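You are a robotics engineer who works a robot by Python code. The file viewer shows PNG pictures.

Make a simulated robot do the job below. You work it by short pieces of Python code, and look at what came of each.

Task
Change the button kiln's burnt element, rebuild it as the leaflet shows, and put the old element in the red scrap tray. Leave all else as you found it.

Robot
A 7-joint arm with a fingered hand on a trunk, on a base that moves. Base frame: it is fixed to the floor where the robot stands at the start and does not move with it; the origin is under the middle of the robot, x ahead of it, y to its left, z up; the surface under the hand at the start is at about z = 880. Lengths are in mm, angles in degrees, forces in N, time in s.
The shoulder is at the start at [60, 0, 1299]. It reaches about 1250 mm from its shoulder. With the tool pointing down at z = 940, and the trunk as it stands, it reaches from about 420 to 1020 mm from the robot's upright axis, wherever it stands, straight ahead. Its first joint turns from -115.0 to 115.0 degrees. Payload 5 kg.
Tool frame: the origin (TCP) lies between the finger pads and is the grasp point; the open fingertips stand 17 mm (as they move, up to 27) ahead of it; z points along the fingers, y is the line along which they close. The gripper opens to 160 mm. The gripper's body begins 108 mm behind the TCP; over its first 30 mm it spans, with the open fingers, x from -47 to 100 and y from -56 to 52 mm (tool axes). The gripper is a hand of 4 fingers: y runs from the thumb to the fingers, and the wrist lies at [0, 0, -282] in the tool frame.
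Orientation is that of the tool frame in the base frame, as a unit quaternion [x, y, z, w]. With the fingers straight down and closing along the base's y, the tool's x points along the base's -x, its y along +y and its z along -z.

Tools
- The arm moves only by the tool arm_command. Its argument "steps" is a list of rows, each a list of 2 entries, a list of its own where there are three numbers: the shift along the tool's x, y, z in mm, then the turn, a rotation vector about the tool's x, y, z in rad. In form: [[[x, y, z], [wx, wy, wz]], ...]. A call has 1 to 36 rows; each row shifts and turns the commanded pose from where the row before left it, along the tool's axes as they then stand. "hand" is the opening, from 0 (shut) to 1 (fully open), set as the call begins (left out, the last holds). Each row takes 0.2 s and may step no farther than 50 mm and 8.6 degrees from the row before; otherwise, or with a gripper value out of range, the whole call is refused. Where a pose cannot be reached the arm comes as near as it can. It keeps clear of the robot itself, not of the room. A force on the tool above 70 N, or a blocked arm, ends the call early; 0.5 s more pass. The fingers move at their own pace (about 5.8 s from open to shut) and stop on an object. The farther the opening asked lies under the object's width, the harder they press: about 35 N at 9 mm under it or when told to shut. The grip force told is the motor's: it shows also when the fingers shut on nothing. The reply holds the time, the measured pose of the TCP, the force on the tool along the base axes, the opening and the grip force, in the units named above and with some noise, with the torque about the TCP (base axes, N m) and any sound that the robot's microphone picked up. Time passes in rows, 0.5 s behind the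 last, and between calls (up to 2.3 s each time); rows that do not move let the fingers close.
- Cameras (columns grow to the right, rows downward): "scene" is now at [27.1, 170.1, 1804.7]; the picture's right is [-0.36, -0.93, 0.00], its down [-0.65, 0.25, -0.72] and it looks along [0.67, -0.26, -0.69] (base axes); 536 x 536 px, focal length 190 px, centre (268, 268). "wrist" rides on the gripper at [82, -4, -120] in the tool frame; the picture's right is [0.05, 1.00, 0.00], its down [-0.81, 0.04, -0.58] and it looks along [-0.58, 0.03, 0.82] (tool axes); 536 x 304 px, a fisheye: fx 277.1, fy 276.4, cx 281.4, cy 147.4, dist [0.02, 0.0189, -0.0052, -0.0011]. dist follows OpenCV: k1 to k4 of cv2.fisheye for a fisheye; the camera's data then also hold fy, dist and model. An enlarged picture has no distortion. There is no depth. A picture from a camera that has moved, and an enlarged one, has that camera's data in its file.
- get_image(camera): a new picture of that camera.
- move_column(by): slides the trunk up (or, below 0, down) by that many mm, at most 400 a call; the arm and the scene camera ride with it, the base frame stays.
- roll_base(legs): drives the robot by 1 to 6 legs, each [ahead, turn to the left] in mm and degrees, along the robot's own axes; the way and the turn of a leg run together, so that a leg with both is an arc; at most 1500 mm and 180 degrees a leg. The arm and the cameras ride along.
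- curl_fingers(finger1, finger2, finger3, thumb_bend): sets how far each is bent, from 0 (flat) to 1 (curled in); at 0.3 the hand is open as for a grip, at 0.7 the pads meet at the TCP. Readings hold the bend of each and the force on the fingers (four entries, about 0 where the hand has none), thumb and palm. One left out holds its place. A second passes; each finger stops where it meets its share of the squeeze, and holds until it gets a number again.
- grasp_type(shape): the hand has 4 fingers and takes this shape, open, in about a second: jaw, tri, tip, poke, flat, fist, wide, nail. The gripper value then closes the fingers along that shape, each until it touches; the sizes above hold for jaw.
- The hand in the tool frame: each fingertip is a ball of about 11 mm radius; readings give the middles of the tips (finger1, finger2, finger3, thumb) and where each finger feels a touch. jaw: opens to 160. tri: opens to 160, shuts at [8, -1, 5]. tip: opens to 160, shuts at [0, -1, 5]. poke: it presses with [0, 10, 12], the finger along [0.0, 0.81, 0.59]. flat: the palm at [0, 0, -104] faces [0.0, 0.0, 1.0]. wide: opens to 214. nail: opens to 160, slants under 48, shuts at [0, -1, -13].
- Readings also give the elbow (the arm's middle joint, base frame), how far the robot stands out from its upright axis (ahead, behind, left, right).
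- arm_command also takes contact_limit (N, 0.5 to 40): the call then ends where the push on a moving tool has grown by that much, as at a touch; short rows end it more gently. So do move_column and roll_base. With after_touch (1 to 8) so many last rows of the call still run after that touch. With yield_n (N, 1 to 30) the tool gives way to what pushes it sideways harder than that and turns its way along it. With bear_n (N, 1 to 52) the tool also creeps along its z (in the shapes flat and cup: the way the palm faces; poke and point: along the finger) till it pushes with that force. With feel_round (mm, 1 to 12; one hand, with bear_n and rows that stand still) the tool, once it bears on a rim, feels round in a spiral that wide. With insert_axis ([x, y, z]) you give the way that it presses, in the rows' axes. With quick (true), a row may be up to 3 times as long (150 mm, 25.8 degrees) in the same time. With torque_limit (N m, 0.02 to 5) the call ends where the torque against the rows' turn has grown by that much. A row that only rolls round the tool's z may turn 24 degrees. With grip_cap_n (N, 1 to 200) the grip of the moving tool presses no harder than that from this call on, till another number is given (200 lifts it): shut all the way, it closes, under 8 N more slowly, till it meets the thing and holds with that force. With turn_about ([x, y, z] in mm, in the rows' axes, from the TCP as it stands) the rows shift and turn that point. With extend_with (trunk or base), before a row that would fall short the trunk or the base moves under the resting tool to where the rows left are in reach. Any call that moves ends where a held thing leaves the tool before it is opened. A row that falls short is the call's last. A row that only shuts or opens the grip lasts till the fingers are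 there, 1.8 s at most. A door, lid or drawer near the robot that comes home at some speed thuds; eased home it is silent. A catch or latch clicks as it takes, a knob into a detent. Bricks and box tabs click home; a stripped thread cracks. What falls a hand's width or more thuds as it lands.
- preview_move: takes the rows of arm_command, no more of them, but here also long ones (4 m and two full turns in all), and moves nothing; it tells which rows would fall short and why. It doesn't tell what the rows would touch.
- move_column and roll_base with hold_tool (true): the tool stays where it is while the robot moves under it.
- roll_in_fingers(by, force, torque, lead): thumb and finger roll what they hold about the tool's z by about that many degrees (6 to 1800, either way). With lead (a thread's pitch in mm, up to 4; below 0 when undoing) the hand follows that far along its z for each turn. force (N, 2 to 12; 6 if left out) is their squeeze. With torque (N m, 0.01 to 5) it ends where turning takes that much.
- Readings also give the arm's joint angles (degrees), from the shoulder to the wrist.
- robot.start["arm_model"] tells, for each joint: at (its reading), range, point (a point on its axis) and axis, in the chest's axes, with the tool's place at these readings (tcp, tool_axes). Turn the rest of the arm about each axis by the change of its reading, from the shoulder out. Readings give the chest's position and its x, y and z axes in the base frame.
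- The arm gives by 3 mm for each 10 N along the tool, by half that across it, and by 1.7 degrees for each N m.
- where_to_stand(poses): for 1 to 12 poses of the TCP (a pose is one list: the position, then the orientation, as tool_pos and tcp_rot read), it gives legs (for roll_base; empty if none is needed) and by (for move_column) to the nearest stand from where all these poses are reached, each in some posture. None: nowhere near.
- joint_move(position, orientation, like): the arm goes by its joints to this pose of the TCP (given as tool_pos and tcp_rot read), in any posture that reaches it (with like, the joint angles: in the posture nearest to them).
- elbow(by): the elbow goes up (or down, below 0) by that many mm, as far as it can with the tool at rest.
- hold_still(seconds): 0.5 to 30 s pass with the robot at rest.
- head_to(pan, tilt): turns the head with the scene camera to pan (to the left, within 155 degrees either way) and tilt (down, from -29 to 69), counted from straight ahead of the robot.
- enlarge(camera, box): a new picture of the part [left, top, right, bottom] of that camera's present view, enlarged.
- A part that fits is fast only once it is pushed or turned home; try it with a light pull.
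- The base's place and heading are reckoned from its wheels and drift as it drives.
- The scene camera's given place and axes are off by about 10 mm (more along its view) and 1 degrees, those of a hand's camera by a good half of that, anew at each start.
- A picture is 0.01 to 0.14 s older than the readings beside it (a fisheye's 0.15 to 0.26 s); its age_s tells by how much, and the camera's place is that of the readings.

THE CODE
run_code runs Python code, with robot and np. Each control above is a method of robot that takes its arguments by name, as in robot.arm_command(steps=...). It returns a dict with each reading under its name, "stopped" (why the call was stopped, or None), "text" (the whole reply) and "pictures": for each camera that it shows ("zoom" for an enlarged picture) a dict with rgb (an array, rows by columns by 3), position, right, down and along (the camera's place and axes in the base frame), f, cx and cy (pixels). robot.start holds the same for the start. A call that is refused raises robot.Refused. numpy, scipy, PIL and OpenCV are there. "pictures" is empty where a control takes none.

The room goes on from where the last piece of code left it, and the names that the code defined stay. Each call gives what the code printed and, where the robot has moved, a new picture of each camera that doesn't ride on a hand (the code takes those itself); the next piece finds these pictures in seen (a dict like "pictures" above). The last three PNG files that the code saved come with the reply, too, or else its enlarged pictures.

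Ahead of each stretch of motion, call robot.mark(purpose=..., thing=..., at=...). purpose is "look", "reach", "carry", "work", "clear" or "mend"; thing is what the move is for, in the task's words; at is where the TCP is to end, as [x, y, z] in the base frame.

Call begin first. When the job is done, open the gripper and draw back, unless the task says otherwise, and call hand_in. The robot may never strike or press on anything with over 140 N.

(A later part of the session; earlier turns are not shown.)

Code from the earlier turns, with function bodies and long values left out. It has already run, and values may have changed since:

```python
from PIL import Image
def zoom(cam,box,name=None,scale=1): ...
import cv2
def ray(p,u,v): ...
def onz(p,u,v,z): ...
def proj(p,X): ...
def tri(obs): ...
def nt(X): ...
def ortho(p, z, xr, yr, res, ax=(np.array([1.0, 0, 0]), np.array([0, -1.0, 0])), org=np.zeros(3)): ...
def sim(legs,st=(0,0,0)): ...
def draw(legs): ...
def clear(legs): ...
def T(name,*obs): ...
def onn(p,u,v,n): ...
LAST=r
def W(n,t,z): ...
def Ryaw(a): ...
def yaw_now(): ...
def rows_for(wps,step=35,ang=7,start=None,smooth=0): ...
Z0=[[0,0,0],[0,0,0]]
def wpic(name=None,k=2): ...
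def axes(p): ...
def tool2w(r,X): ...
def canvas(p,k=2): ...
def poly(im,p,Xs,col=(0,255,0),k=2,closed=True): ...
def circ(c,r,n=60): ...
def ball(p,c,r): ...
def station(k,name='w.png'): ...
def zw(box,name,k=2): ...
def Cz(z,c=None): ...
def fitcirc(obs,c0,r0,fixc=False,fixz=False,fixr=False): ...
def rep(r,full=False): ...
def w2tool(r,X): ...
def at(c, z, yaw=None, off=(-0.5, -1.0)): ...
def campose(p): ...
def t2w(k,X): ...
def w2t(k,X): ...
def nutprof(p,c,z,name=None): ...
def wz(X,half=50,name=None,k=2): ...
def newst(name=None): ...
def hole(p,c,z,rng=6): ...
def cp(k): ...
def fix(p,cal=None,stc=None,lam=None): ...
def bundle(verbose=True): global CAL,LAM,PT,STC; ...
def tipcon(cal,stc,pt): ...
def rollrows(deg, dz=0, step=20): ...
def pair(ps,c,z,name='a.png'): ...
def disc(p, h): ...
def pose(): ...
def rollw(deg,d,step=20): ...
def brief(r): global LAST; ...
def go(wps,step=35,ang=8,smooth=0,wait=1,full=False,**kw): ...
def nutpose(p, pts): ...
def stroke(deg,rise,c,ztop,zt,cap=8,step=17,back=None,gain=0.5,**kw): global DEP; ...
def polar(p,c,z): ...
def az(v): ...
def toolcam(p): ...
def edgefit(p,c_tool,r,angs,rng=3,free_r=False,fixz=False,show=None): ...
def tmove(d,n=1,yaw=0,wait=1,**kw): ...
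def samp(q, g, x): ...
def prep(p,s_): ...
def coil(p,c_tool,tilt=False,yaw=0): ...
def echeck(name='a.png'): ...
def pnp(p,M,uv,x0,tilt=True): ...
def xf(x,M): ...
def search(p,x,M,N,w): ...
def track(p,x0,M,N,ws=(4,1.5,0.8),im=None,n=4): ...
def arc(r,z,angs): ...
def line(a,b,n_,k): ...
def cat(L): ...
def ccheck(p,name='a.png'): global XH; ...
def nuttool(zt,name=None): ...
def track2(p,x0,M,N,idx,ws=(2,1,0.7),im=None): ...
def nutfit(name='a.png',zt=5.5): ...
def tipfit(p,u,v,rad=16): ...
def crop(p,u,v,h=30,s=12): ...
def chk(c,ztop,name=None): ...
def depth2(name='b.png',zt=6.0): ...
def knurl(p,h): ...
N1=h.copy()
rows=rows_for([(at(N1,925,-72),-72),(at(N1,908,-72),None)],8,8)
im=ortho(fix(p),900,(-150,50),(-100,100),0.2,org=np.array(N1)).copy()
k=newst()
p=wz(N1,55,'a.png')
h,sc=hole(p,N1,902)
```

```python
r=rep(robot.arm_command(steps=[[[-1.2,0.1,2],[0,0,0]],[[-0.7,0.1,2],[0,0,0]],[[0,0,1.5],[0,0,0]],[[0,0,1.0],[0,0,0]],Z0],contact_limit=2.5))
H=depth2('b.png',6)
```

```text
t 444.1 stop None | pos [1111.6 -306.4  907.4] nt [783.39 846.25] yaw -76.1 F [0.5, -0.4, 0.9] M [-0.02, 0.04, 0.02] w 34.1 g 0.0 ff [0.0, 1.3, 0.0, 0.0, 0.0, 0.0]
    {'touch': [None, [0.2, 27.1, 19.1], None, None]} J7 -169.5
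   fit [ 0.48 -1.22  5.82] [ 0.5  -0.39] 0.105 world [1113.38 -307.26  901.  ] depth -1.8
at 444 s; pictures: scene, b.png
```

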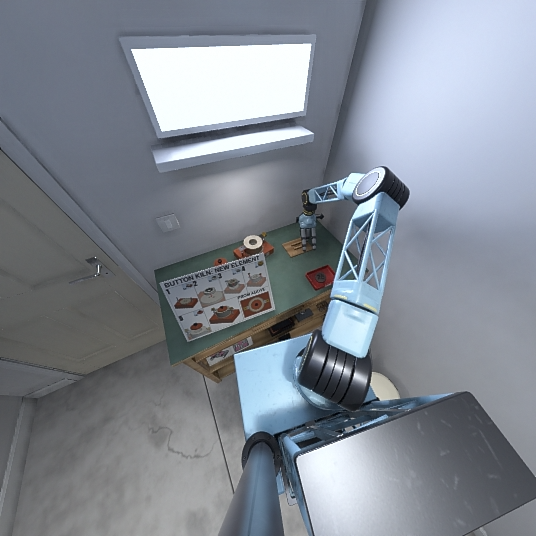

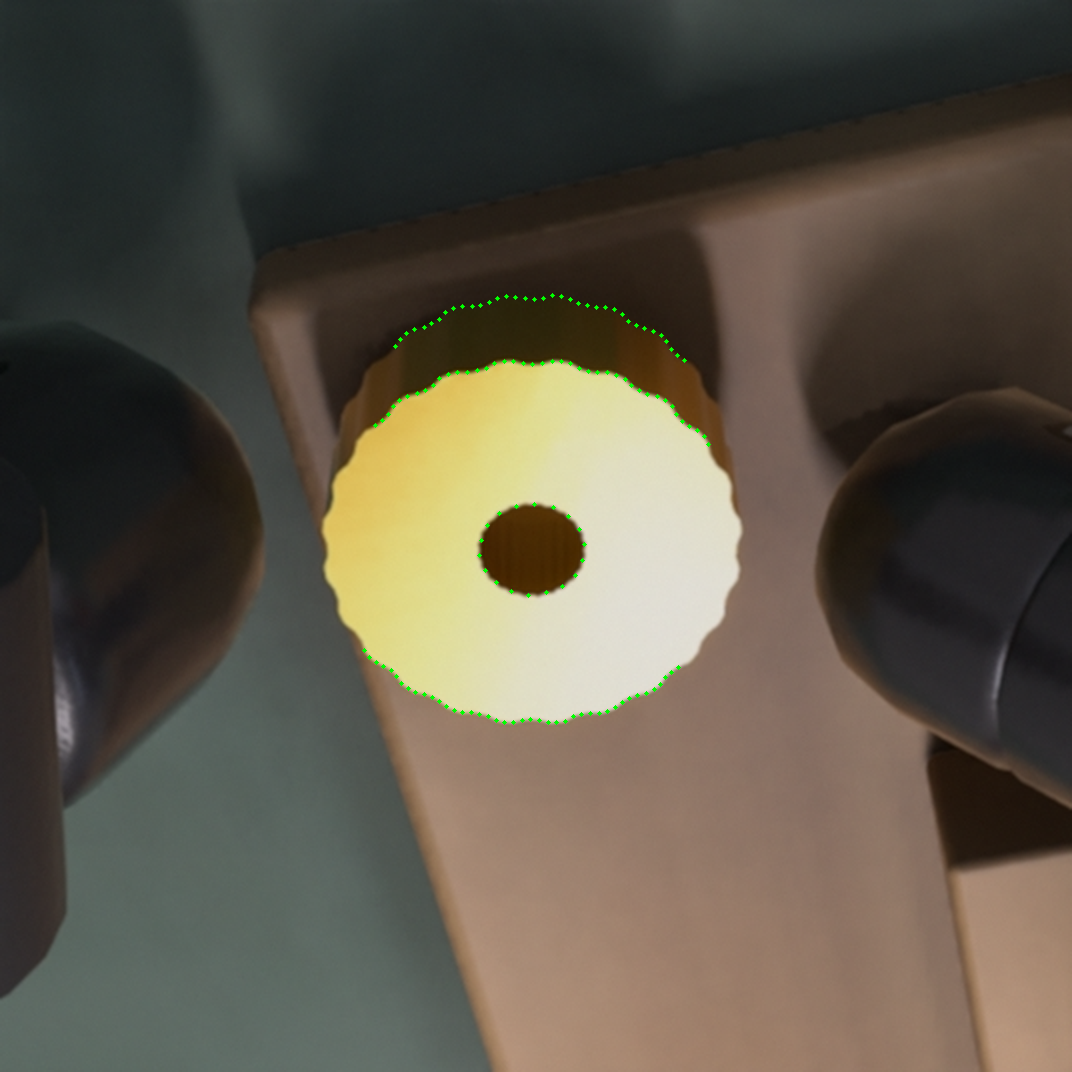

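```python
r=rep(robot.arm_command(steps=[[[0.4,0,0.3],[0,0,0]],Z0,Z0],hand=0.05,grip_cap_n=7))
print(r['grip_width'])
if 18<r['grip_width']<25 and not r['stopped']:
    SL=np.array([900.8,46.0,997.2])
    robot.mark(purpose='carry',thing='left thumb nut',at=at(SL,1009,-64).tolist())
    r=tmove([0,0,-24],3,wait=1)
x,h=nutfit('a.png',6.0)
```

```text
t 445.6 stop None | pos [1111.1 -307.1  906.1] nt [782.59 846.58] yaw -76.2 F [-0.7, -0.5, 0.9] M [-0.02, 0.02, 0.04] w 23.5 g 6.7 ff [0.1, 6.8, 0.1, 0.0, 5.6, 0.0]
    {'mean force': [-0.48, 0.23, 0.89], 'touch': [None, [-0.1, 14.2, 7.7], None, [0.4, -11.8, 4.8]]} J7 -169.5
23.5
t 446.9 stop None | pos [1111.1 -308.4  930.8] nt [781.91 847.69] yaw -76.1 F [1.0, -0.1, -0.8] M [0.03, 0.01, 0.01] w 23.5 g 7.3 ff [0.1, 5.8, 0.0, 0.1, 5.8, 0.1]
    {'touch': [None, [-0.3, 12.7, 4.9], None, [-0.1, -11.6, 3.5]]} J7 -169.9
hole [-0.07 -0.21  6.  ] 0.89 fit top [ 0.44 -0.13  4.92] tilt [1.71 0.27] 0.107 bottom [ 0.37 -0.55 18.92]
at 447 s; pictures: scene, a.png
```

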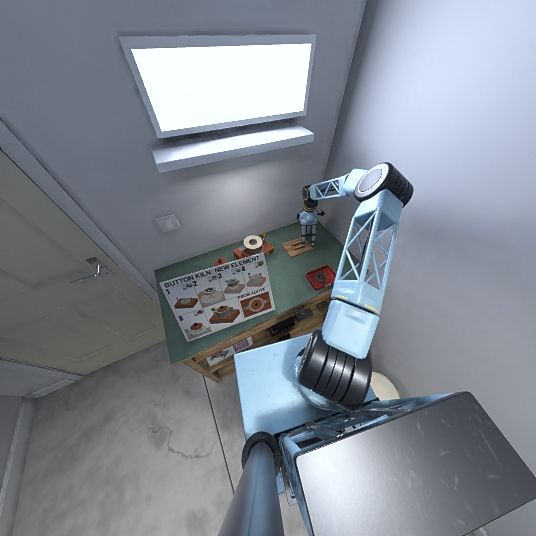

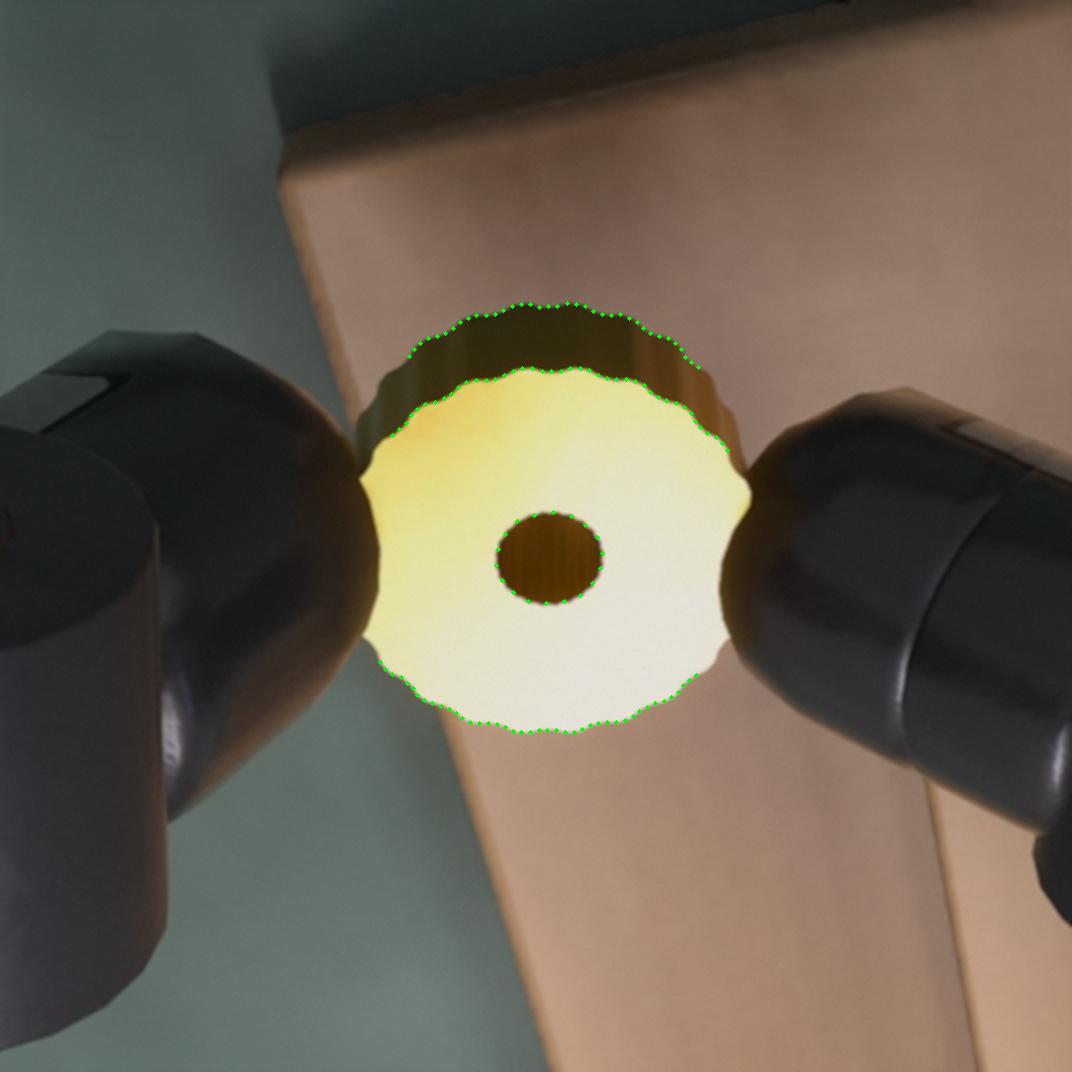

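```python
NB=np.array([0.37,-0.55,18.92])
tg=at(SL,1052,-64,NB[:2])
r=go([((1092,-280,995),-74),((1012,-135,1052),-70),(tg,-64)],step=32,smooth=2,wait=2)
k=newst('b.png');kS=k;pS=wz(SL,55,'a.png');print(proj(fix(pS),SL)*2,w2t(k,SL),pose()[0])
x,h=nutfit('c.png',5)
```

```text
t 450.7 stop None | pos [ 899.5   46.1 1051.3] nt [788.87 434.85] yaw -63.6 F [-0.5, 0.0, -0.1] M [0.01, -0.03, -0.01] w 23.4 g 7.2 ff [0.1, 5.7, 0.0, 0.0, 5.7, 0.1]
    {'mean force': [-0.23, 0.23, -0.52], 'touch': [None, [-0.1, 13.6, 5.4], None, [0.7, -11.5, 4.2]]} J7 -147.1
[540.31 574.58] [ 0.61  0.11 54.23] [ 900.24   46.56 1051.38]
hole [ 0.54 -0.23  5.  ] 0.46 fit top [ 0.5  -0.18  4.81] tilt [ 1.65 -0.04] 0.102 bottom [ 0.51 -0.58 18.8 ]
at 451 s; pictures: scene, b.png, a.png, c.png
```

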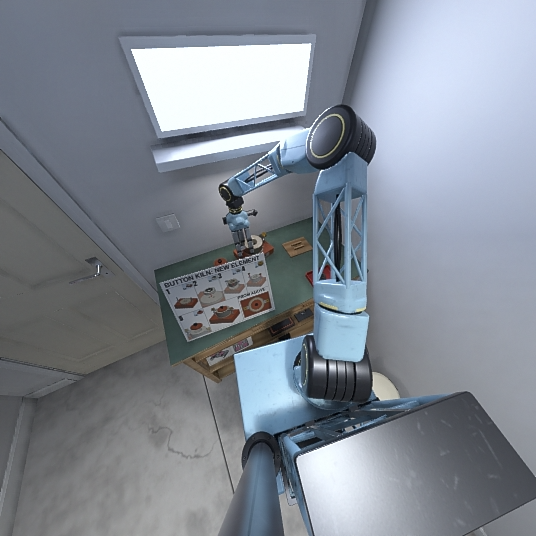

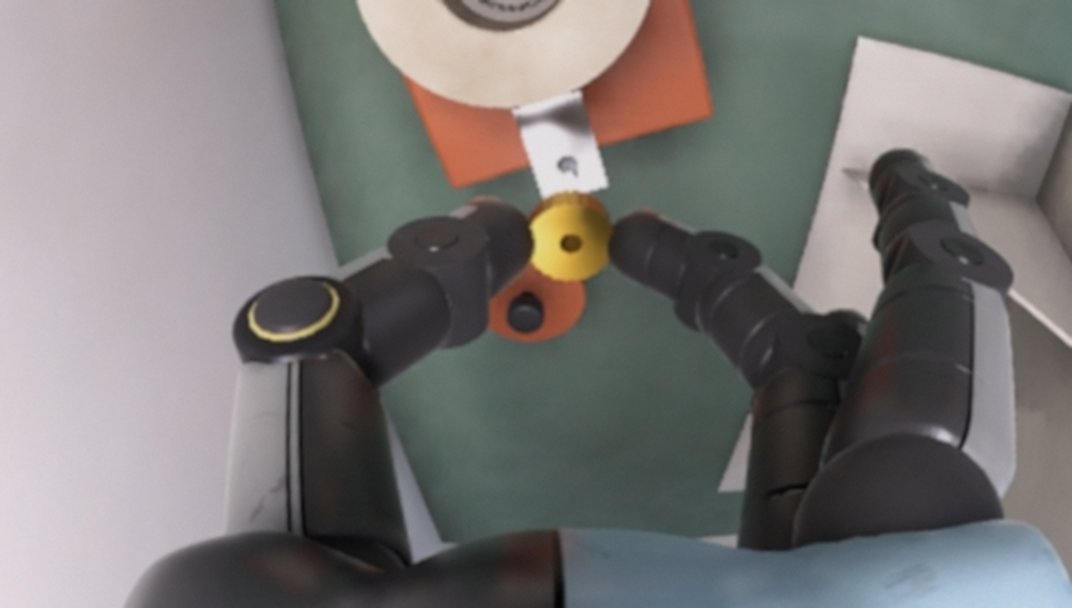

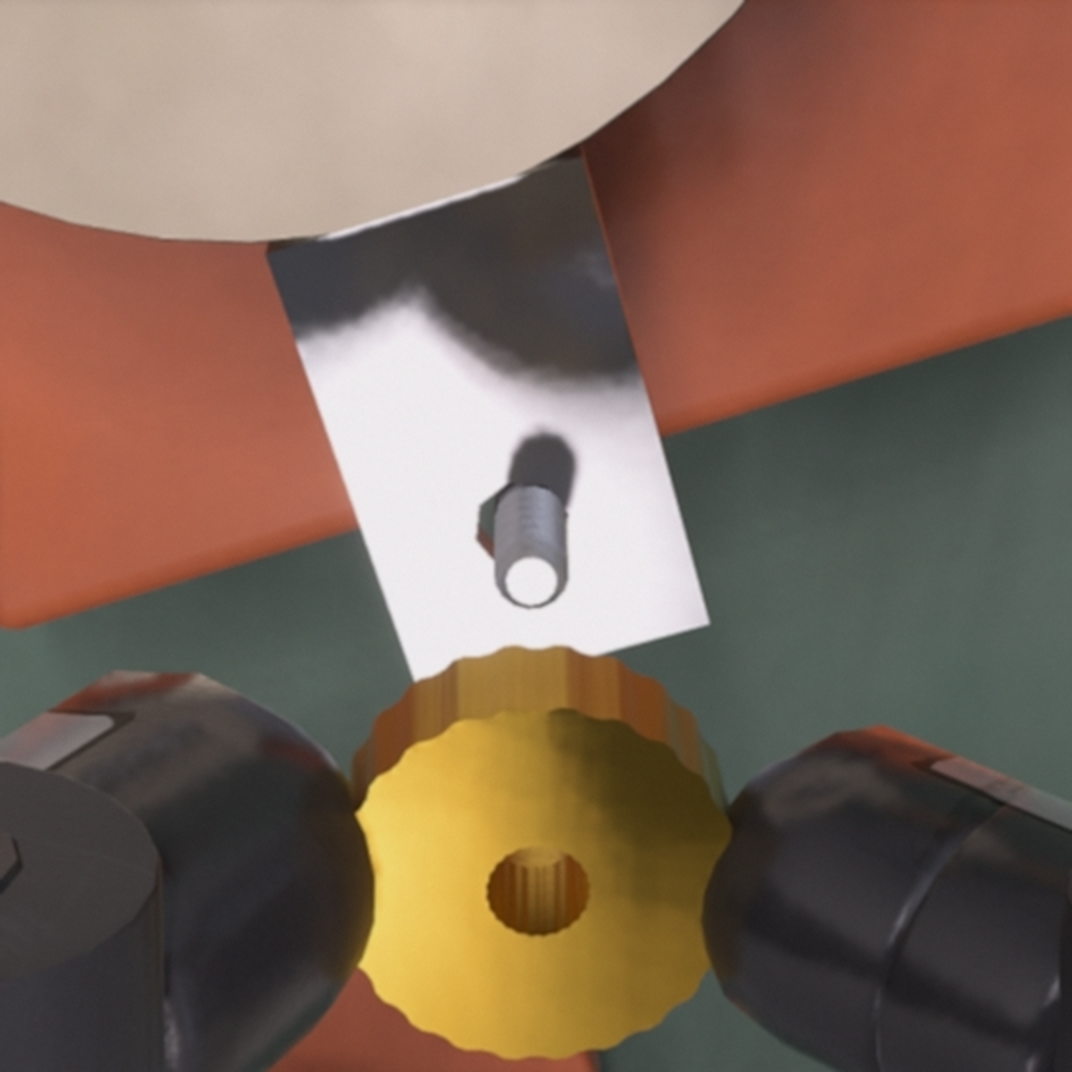

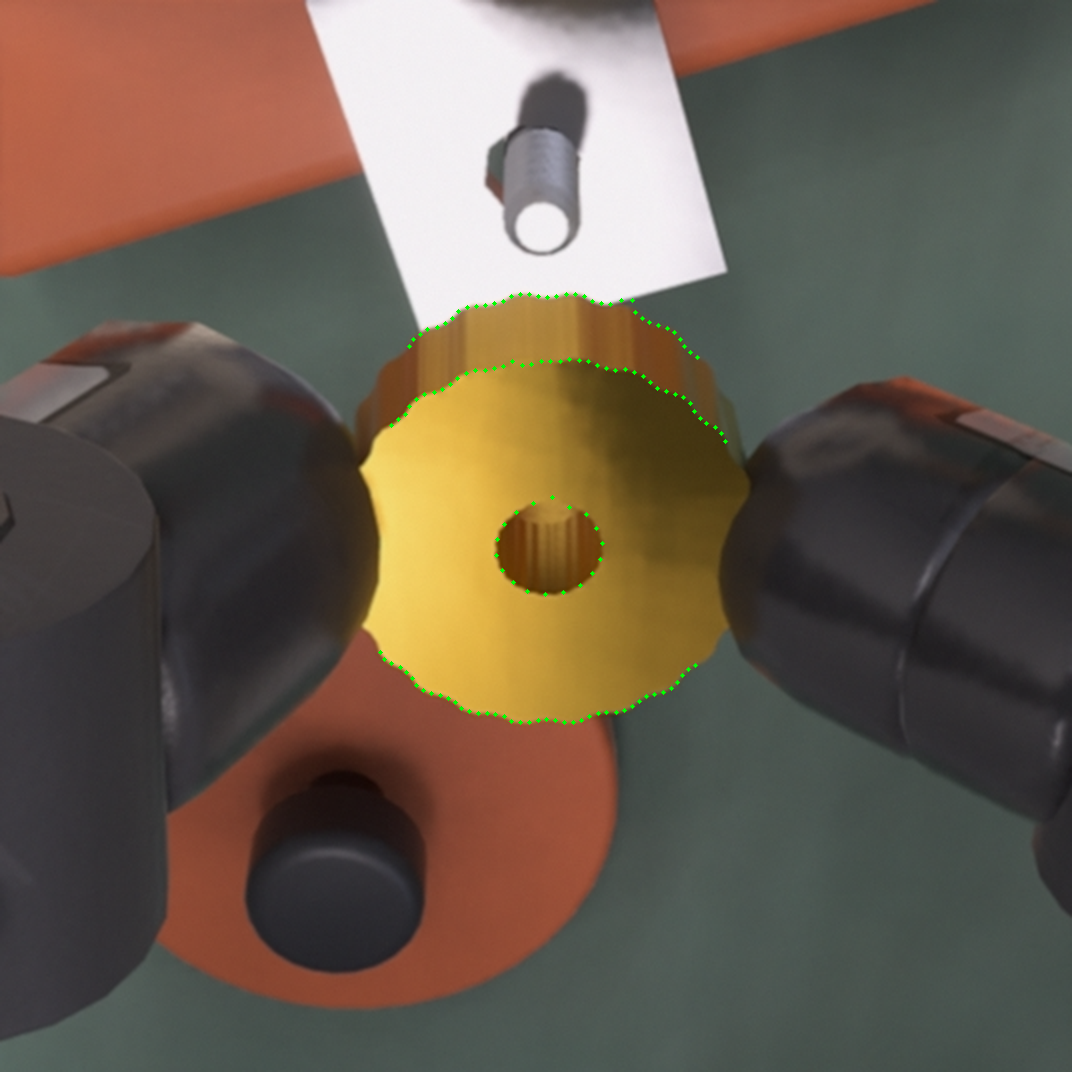

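```python
NB=np.array([0.48,-0.58,18.85])
S=onz(fix(pS),531.5/2,581/2,997.6);print(S,w2t(kS,S))
L0=[onz(fix(pS),u/2,v/2,984.5) for u,v in ((267,254),(582,155),(710,624))];print(L0,np.linalg.norm(L0[0]-L0[1]))
d=w2t(kS,S+[0,0,3.5])-NB;print(d)
r=tmove(d,3,wait=2)
k=newst('b.png');print('nut bottom',t2w(k,NB),'stud in tool',w2t(k,S));p1=wz(S-[0,0,20],60,'a.png')
A=ortho(fix(pS),984.5,(-45,45),(-45,45),0.1,org=S);B=ortho(fix(p1),984.5,(-45,45),(-45,45),0.1,org=S)
Image.fromarray(np.hstack([A,B])).save('c.png')
print([proj(fix(p1),X)*2 for X in L0])
```

```text
[901.23  46.66 997.6 ] [ 0.21 -0.57 53.82]
[array([930.21,  38.02, 984.5 ]), array([912.4,  19.3, 984.5]), array([883.09,  47.37, 984.5 ])] 25.843123230829672
[-0.25  0.01 31.47]
t 451.7 stop None | pos [ 897.4   46.5 1019.2] nt [787.3 433.4] yaw -63.6 F [-0.1, 0.3, -1.1] M [-0.01, 0.02, 0.02] w 23.4 g 7.2 ff [0.0, 5.7, 0.0, 0.0, 5.6, 0.0]
    {'mean force': [0.09, -0.27, -1.13], 'touch': [None, [-0.2, 13.3, 5.3], None, [0.6, -11.9, 4.2]]} J7 -145.9
nut bottom [ 899.06   45.45 1000.39] stud in tool [ 0.35 -3.07 21.63]
[array([252.61, 333.56]), array([587.8 , 231.07]), array([725.74, 711.5 ])]
at 452 s; pictures: scene, b.png, a.png, c.png
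```

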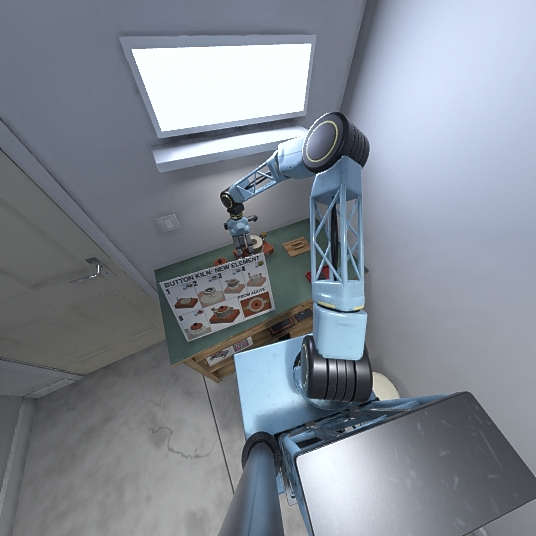

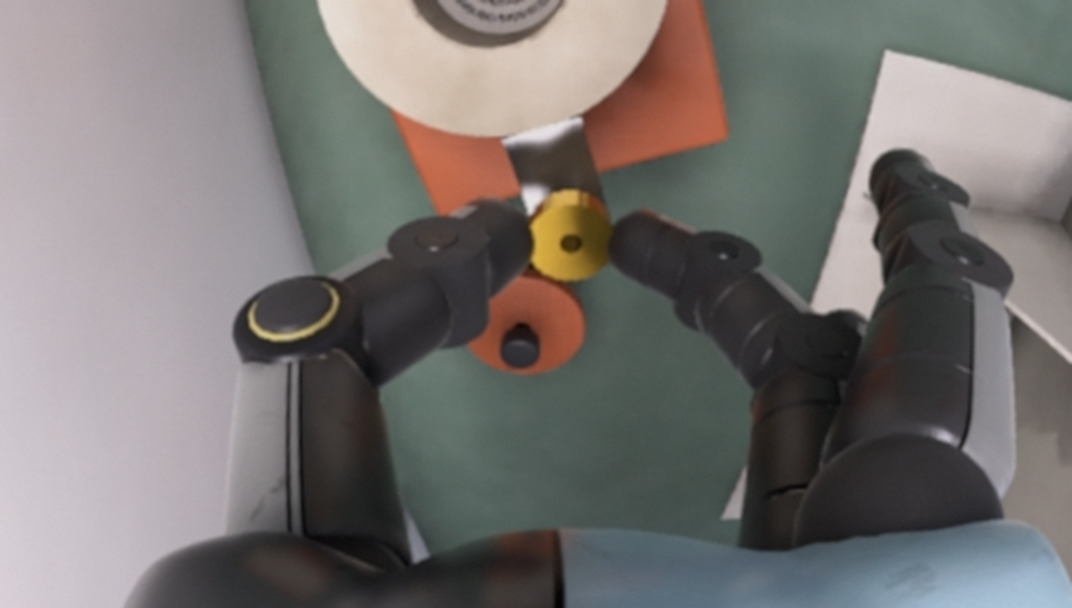

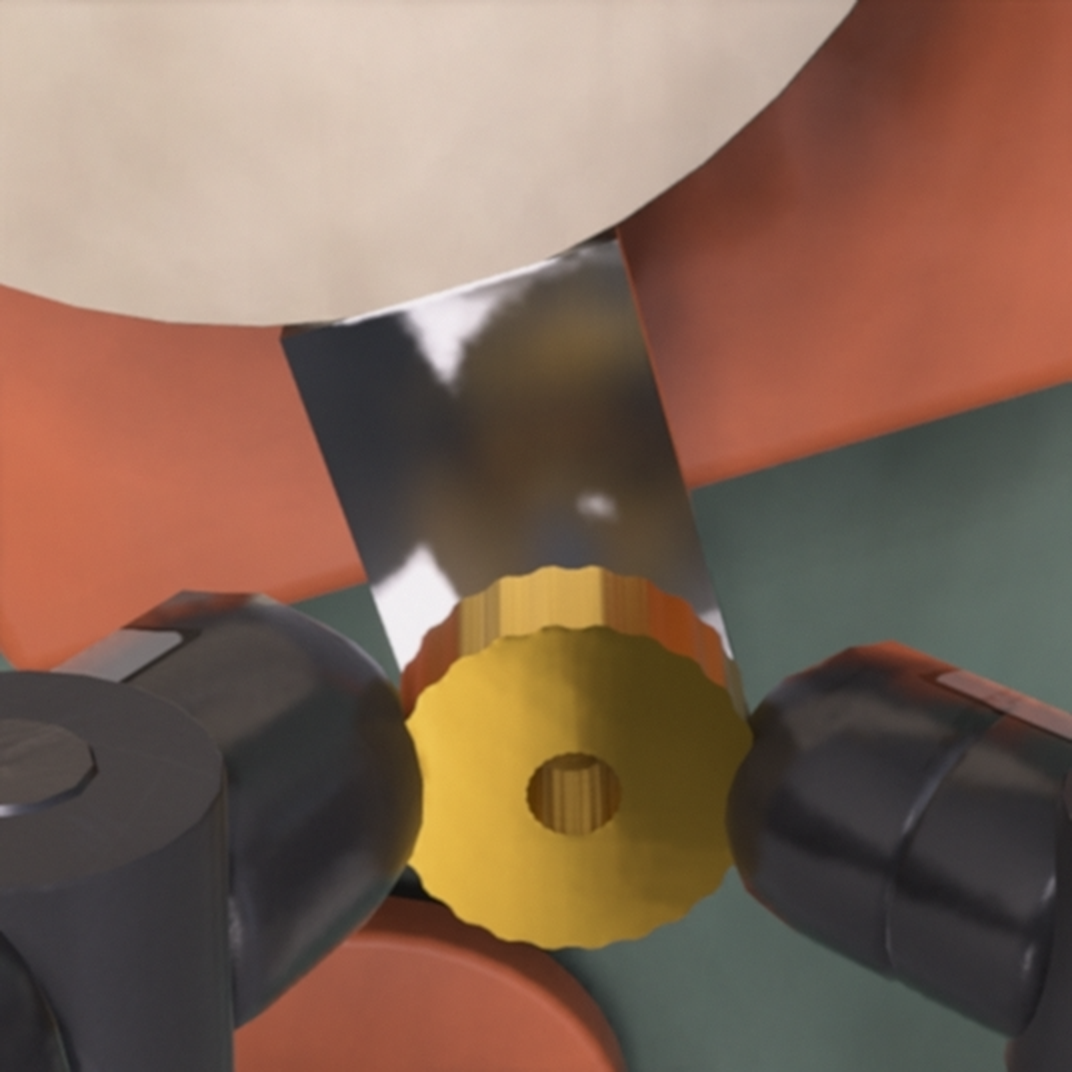

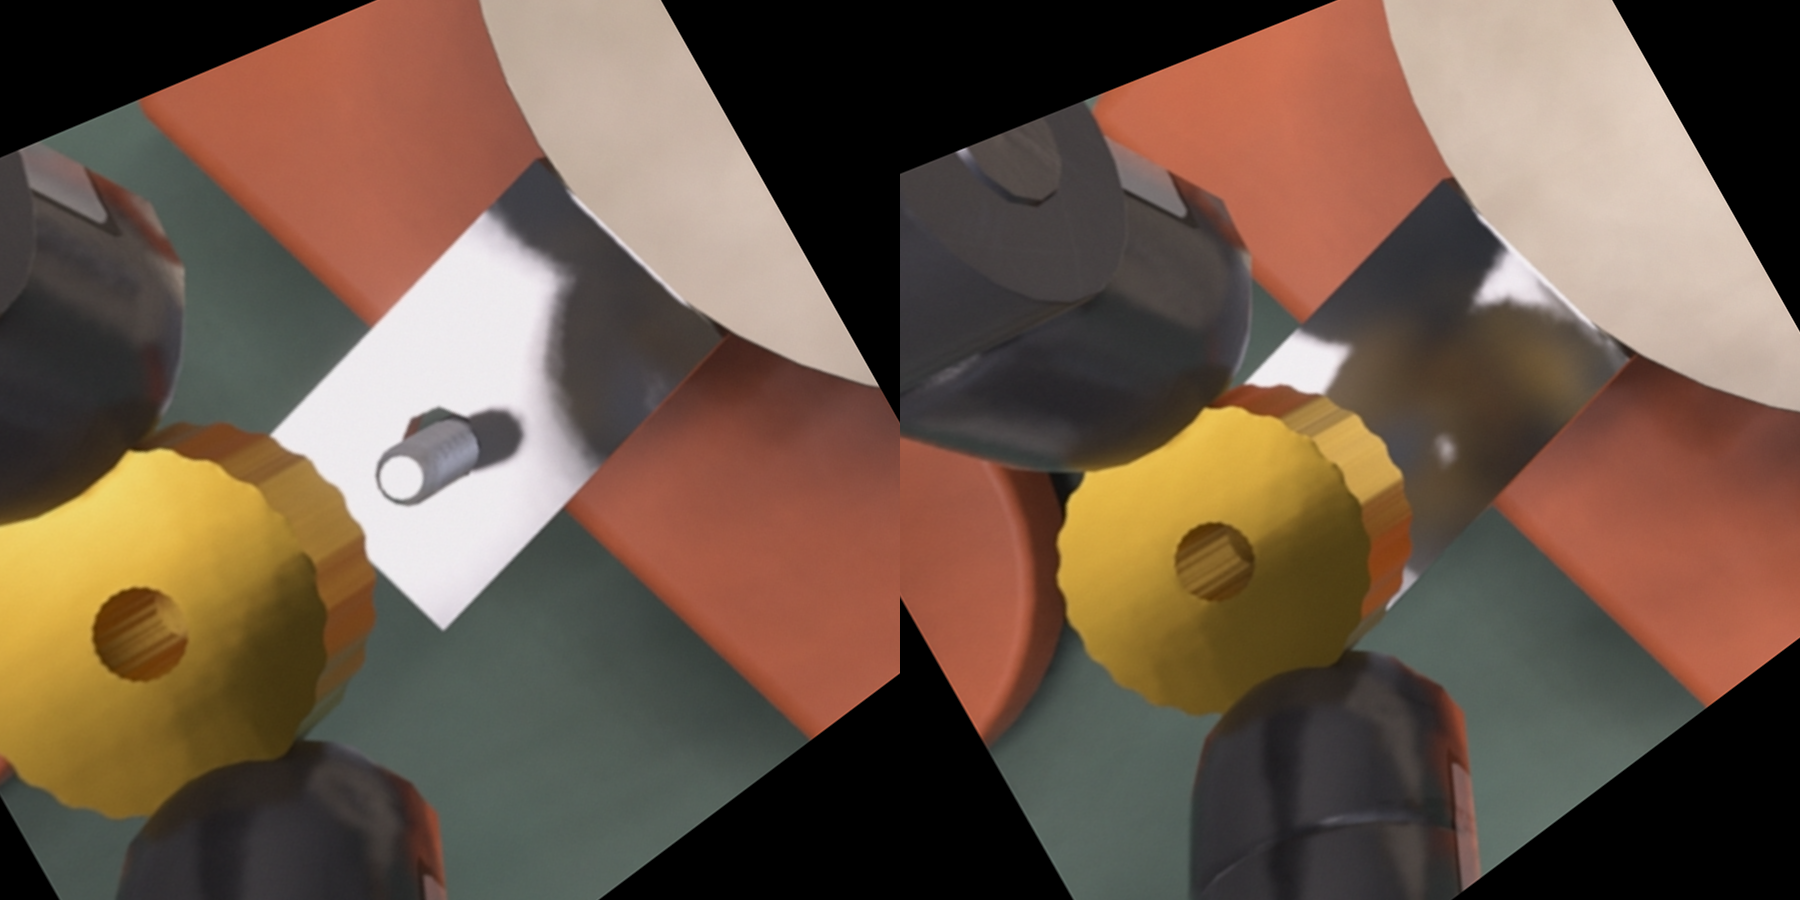

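```python
S2=S+[-2.1,-0.7,0];e=w2t(k,S2)-NB;print(e)
r=rep(robot.arm_command(steps=[[[e[0]*0.5,e[1]*0.5,1.2],[0,0,0]]]+[[[0,0,1.2],[0,0,0]]]*9+[Z0,Z0],contact_limit=2))
H=depth2('a.png',5);print(pose()[0])
```

```text
[-0.44 -0.3   2.79]
t 454.5 stop stopped in row 11: the force on the tool changed by as much as was asked; the commanded pose now lies on the row's line, as far along as the tool got | pos [ 899.3   45.7 1007.7] nt [788.49 435.09] yaw -63.5 F [-0.3, 0.4, -0.7] M [-0.04, 0.0, 0.04] w 23.3 g 6.6 ff [0.0, 6.1, 0.0, 0.1, 6.0, 0.0]
    {'touch': [None, [0.4, 12.2, 5.9], None, [0.0, -13.0, 4.8]]} J7 -145.0
    ["stopped in row 11: the force on the tool changed by as much as was asked; the commanded pose now lies on the row's line, as far along as the tool got"]
   fit [ 0.62 -0.71  4.68] [ 0.55 -0.58] 0.108 world [ 900.82   46.63 1003.15] depth 5.83
[ 899.7    46.47 1007.78]
at 454 s; pictures: scene, a.png
```

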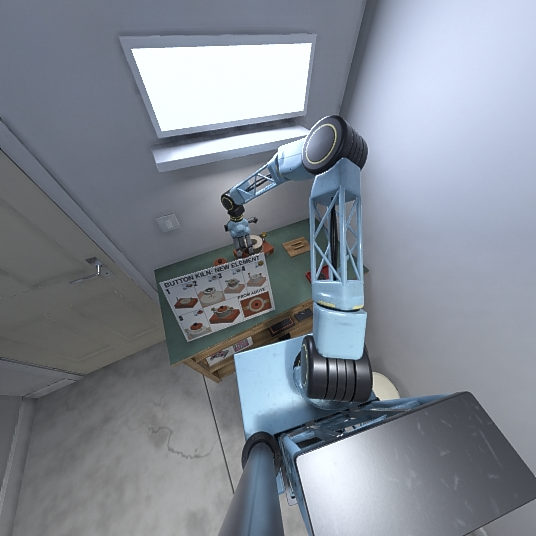

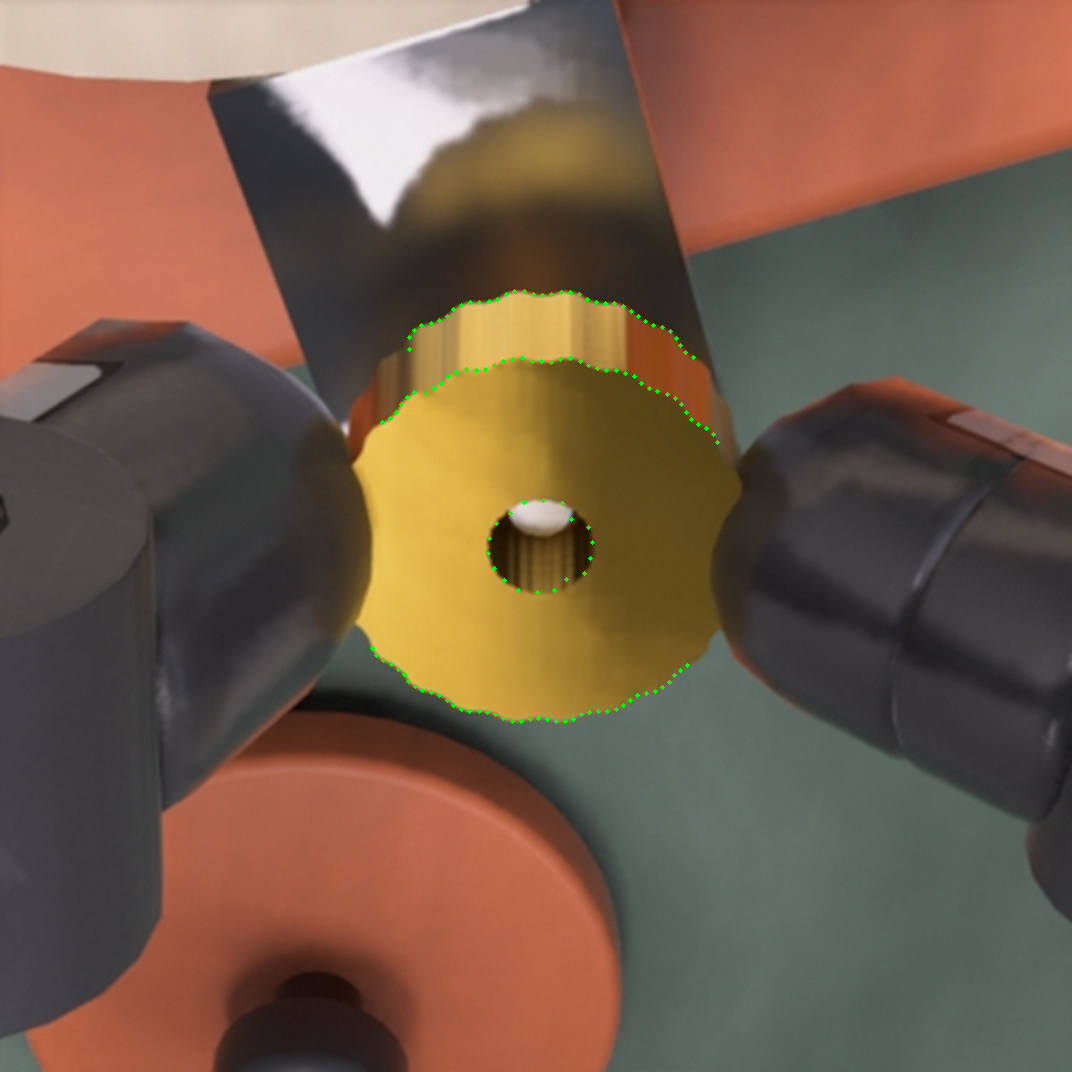

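```python
CL=np.array([900.3,46.3,0])
robot.mark(purpose='work',thing='left thumb nut',at=[900.3,46.3,1005.5])
TURN=330
Q=pose()[1];d=Q.apply([0.5,-0.4,0]);d[2]=0
rows=rollw(-66,d+[0,0,-0.6],17)+rollrows(-264,-0.9,17)+[Z0,Z0]
r=brief(robot.arm_command(steps=rows,grip_cap_n=8,torque_limit=0.15))
p,h=chk(CL,1002);H=depth2('a.png',5)
```

```text
t 458.9 None pos [ 898.71   47.35 1006.7 ] yaw -33 F [-0.02, -0.39, 1.18] Mz 0.05 w 20.4 [[0.2, 12.7, 5.6], [-0.5, -12.0, 3.9]] []
   hole [ 899.9   47.6 1002. ] 0.58 in tool [ 0.89 -0.17  4.44] depth 3.91
   fit [ 0.49 -0.08  4.74] [ 0.35 -0.62] 0.103 world [ 899.52   47.74 1001.7 ] depth 4.27
at 459 s; pictures: scene, a.png
```

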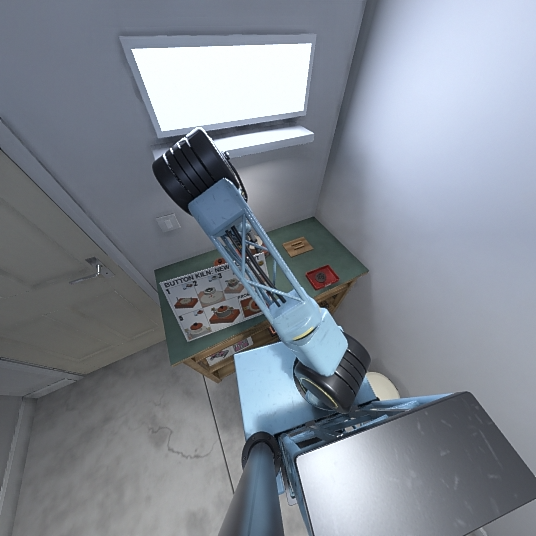

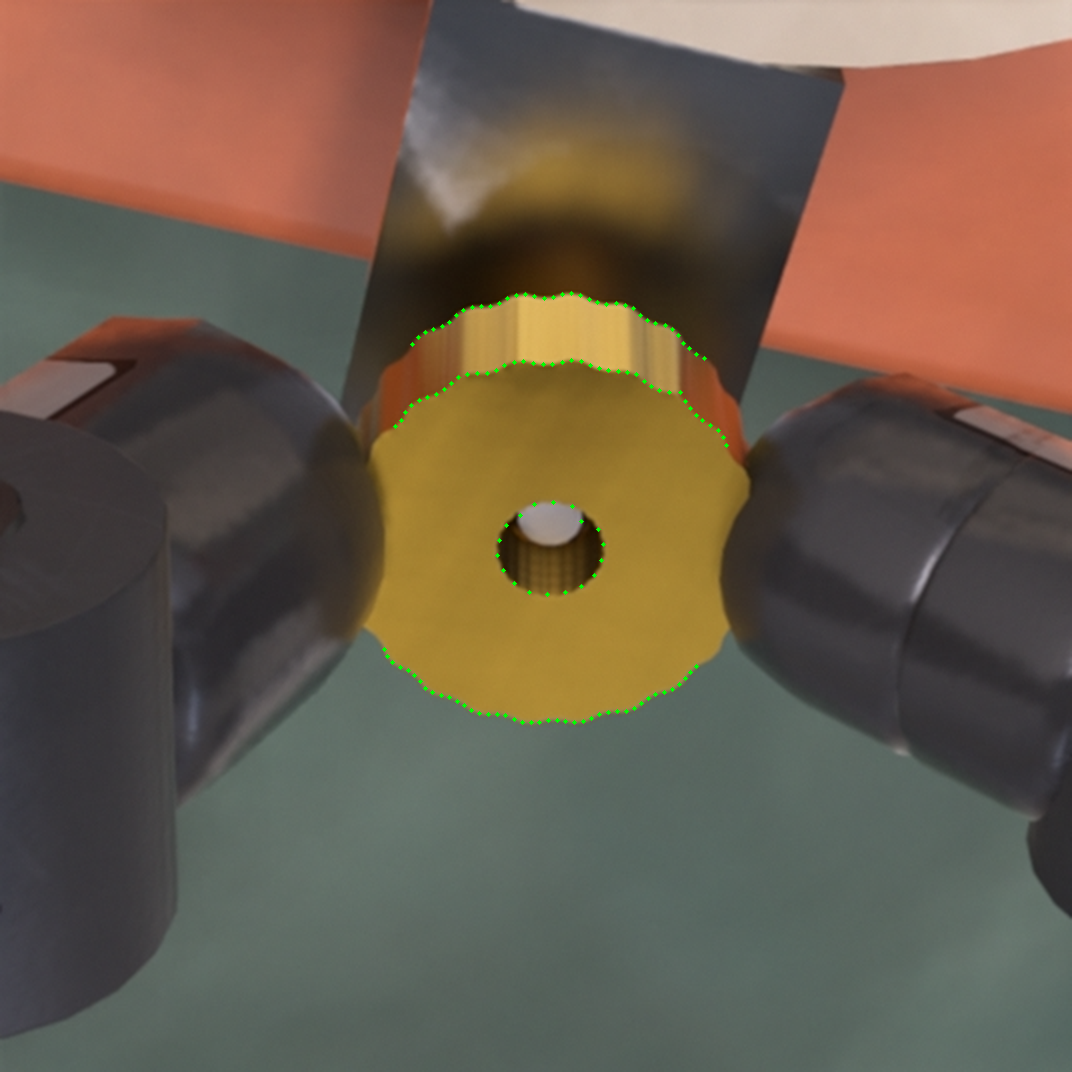

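```python
CL=np.array([900.0,46.6,0])
for i in range(3):
    TURN+=330
    p=stroke(-330,-0.9,CL,1000.9-0.92*i,1007.0-0.4*i,cap=8,torque_limit=0.15)
    if p is None or LAST['stopped'] or np.linalg.norm(LAST.get('mean force',[0,0,0]))>5 or LAST['grip_width']<17: break
H=depth2('a.png',6)
```

```text
t 463.7 None pos [ 899.36   46.39 1005.99] yaw -63 F [-0.4, 0.9, -0.7] Mz 0.0 w 32.4 [] []
t 469.1 None pos [ 900.25   45.52 1005.55] yaw -34 F [-1.43, -0.83, -0.4] Mz 0.04 w 21.7 [[-0.4, 12.7, 5.9], [1.6, -11.2, 3.6]] []
   hole [ 900.    46.2 1000.9] 0.68 in tool [-0.67 -0.42  4.19] depth 3.06 turns 1.83
t 473.7 None pos [ 899.35   47.24 1007.96] yaw -63 F [-0.3, -0.2, 0.9] Mz 0.02 w 33.3 [] []
t 479.1 None pos [ 900.2    46.03 1007.07] yaw -34 F [-1.43, -1.38, 0.6] Mz 0.04 w 20.2 [[-1.8, 13.1, 6.7], [1.0, -12.7, 5.9]] []
   hole [900.4   47.3  999.98] 0.76 in tool [-0.73 -0.59  7.34] depth 2.12 turns 2.75
t 483.7 None pos [ 900.1    47.49 1006.89] yaw -63 F [0.4, 0.3, 1.3] Mz -0.02 w 33.5 [] []
t 489.3 None pos [ 900.24   45.83 1006.44] yaw -34 F [-2.24, 0.21, -0.06] Mz 0.01 w 22.0 [[-0.9, 13.8, 6.8], [0.9, -12.1, 6.4]] []
   hole [900.6   47.   999.06] 0.84 in tool [-0.35 -0.63  7.67] depth 1.24 turns 3.67
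   fit [-0.26 -0.61  7.28] [-0.03 -0.89] 0.122 world [900.67  46.93 999.45] depth 1.49
at 489 s; pictures: scene, a.png
```

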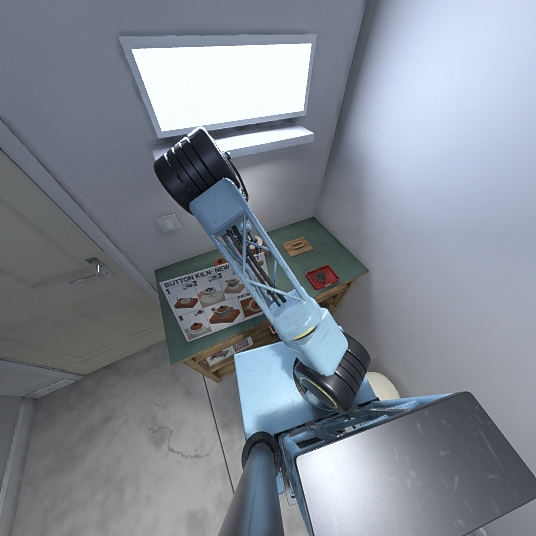

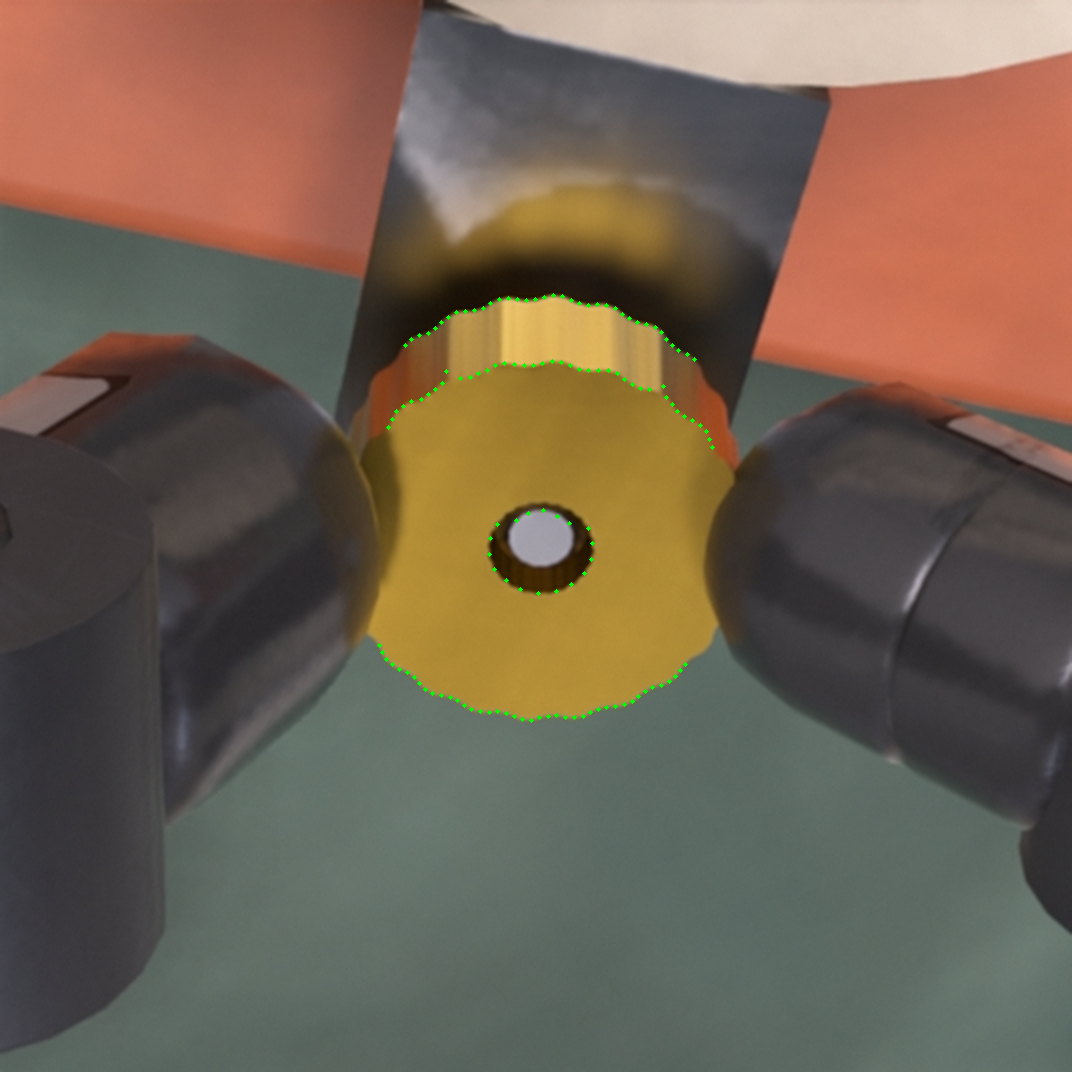

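```python
F=np.array(LAST.get('mean force',[0,0,0]))
d=(Cz(1004.7,CL)-pose()[0])*[0.5,0.5,1.0]+F*[0.08,0.08,0.15];print(d)
r1=brief(robot.arm_command(steps=[Z0]+rollw(330,d,23.6),hand=0.21))
H=depth2('b.png',6)
if not r1['stopped']:
    r2=brief(robot.arm_command(steps=[Z0]+rollrows(-150,-0.5,15)+rollrows(-110,-0.4,5)+[Z0,Z0],hand=0.1,grip_cap_n=14,torque_limit=0.2))
    print(LAST['text'])
    p,h=chk(CL,998.5);H=depth2('a.png',6)
```

```text
[-0.3   0.4  -1.75]
t 493.9 None pos [ 901.29   46.27 1005.55] yaw -63 F [0.3, 0.2, -0.4] Mz -0.01 w 33.3 [] []
   fit [-0.88 -0.01  6.46] [ 0.22 -0.57] 0.116 world [901.5   46.78 999.38] depth 1.58
t 500.0 stopped in row 22: the torque grew by the amount asked; the commanded pose is now the measured one pos [ 901.15   45.11 1005.7 ] yaw 97 F [0.2, -3.0, 1.6] Mz 0.2 w 20.5 [[0.4, 12.0, 6.3], [2.3, -13.3, 6.3]] []
t: 500.0
tool_pos: [899.7, 43.7, 1006.2]
tcp_rot: [0.665, 0.747, -0.002, -0.002]
contact_force: [0.2, -3.0, 1.6]
wrist_torque: [-0.02, 0.02, 0.2]
grip_width: 20.5
grasp_force: 13.7
shape: tip
bend: [0.25, 0.65, 0.26, 0.64]
finger forces: [0.1, 12.3, 0.1, 0.0, 14.2, 0.1]
fingertips: [[30.8, 97.0, 3.5], [-0.1, 20.4, 5.5], [-30.5, 95.3, 5.0], [0.0, -23.0, 3.7]]
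touch: [-, [0.4, 12.0, 6.3], -, [2.3, -13.3, 6.3]]
joint angles: [-13.7, 40.4, -4.6, 98.0, 4.6, 42.1, 19.9]
elbow: [599.3, -111.9, 1604.4]
joints allow a turn about the tool's z of: [190.0, -240.0]
trunk travel left (down, up): [-605.0, 385.0]
robot x, y, heading: [240.8, -325.0, 19.8]
stands out: [858.0, 310.0, 350.0, 350.0]
chest position: [243.7, -325.0, 1250.1]
chest axes: [[0.9407, 0.3392, 0.0], [-0.3392, 0.9407, -0.0001], [-0.0001, 0.0001, 1.0]]
head pan, tilt: [-15.1, 52.0]
stopped in row 22: the torque grew by the amount asked; the commanded pose is now the measured one
   hole [900.4  47.3 998.5] 1.07 in tool [ 1.59 -1.34  6.94] depth 0.79
   fit [ 1.28 -1.22  7.17] [-0.08 -0.69] 0.118 world [900.55  47.01 998.27] depth 1.06
at 500 s; pictures: scene, b.png, a.png
```

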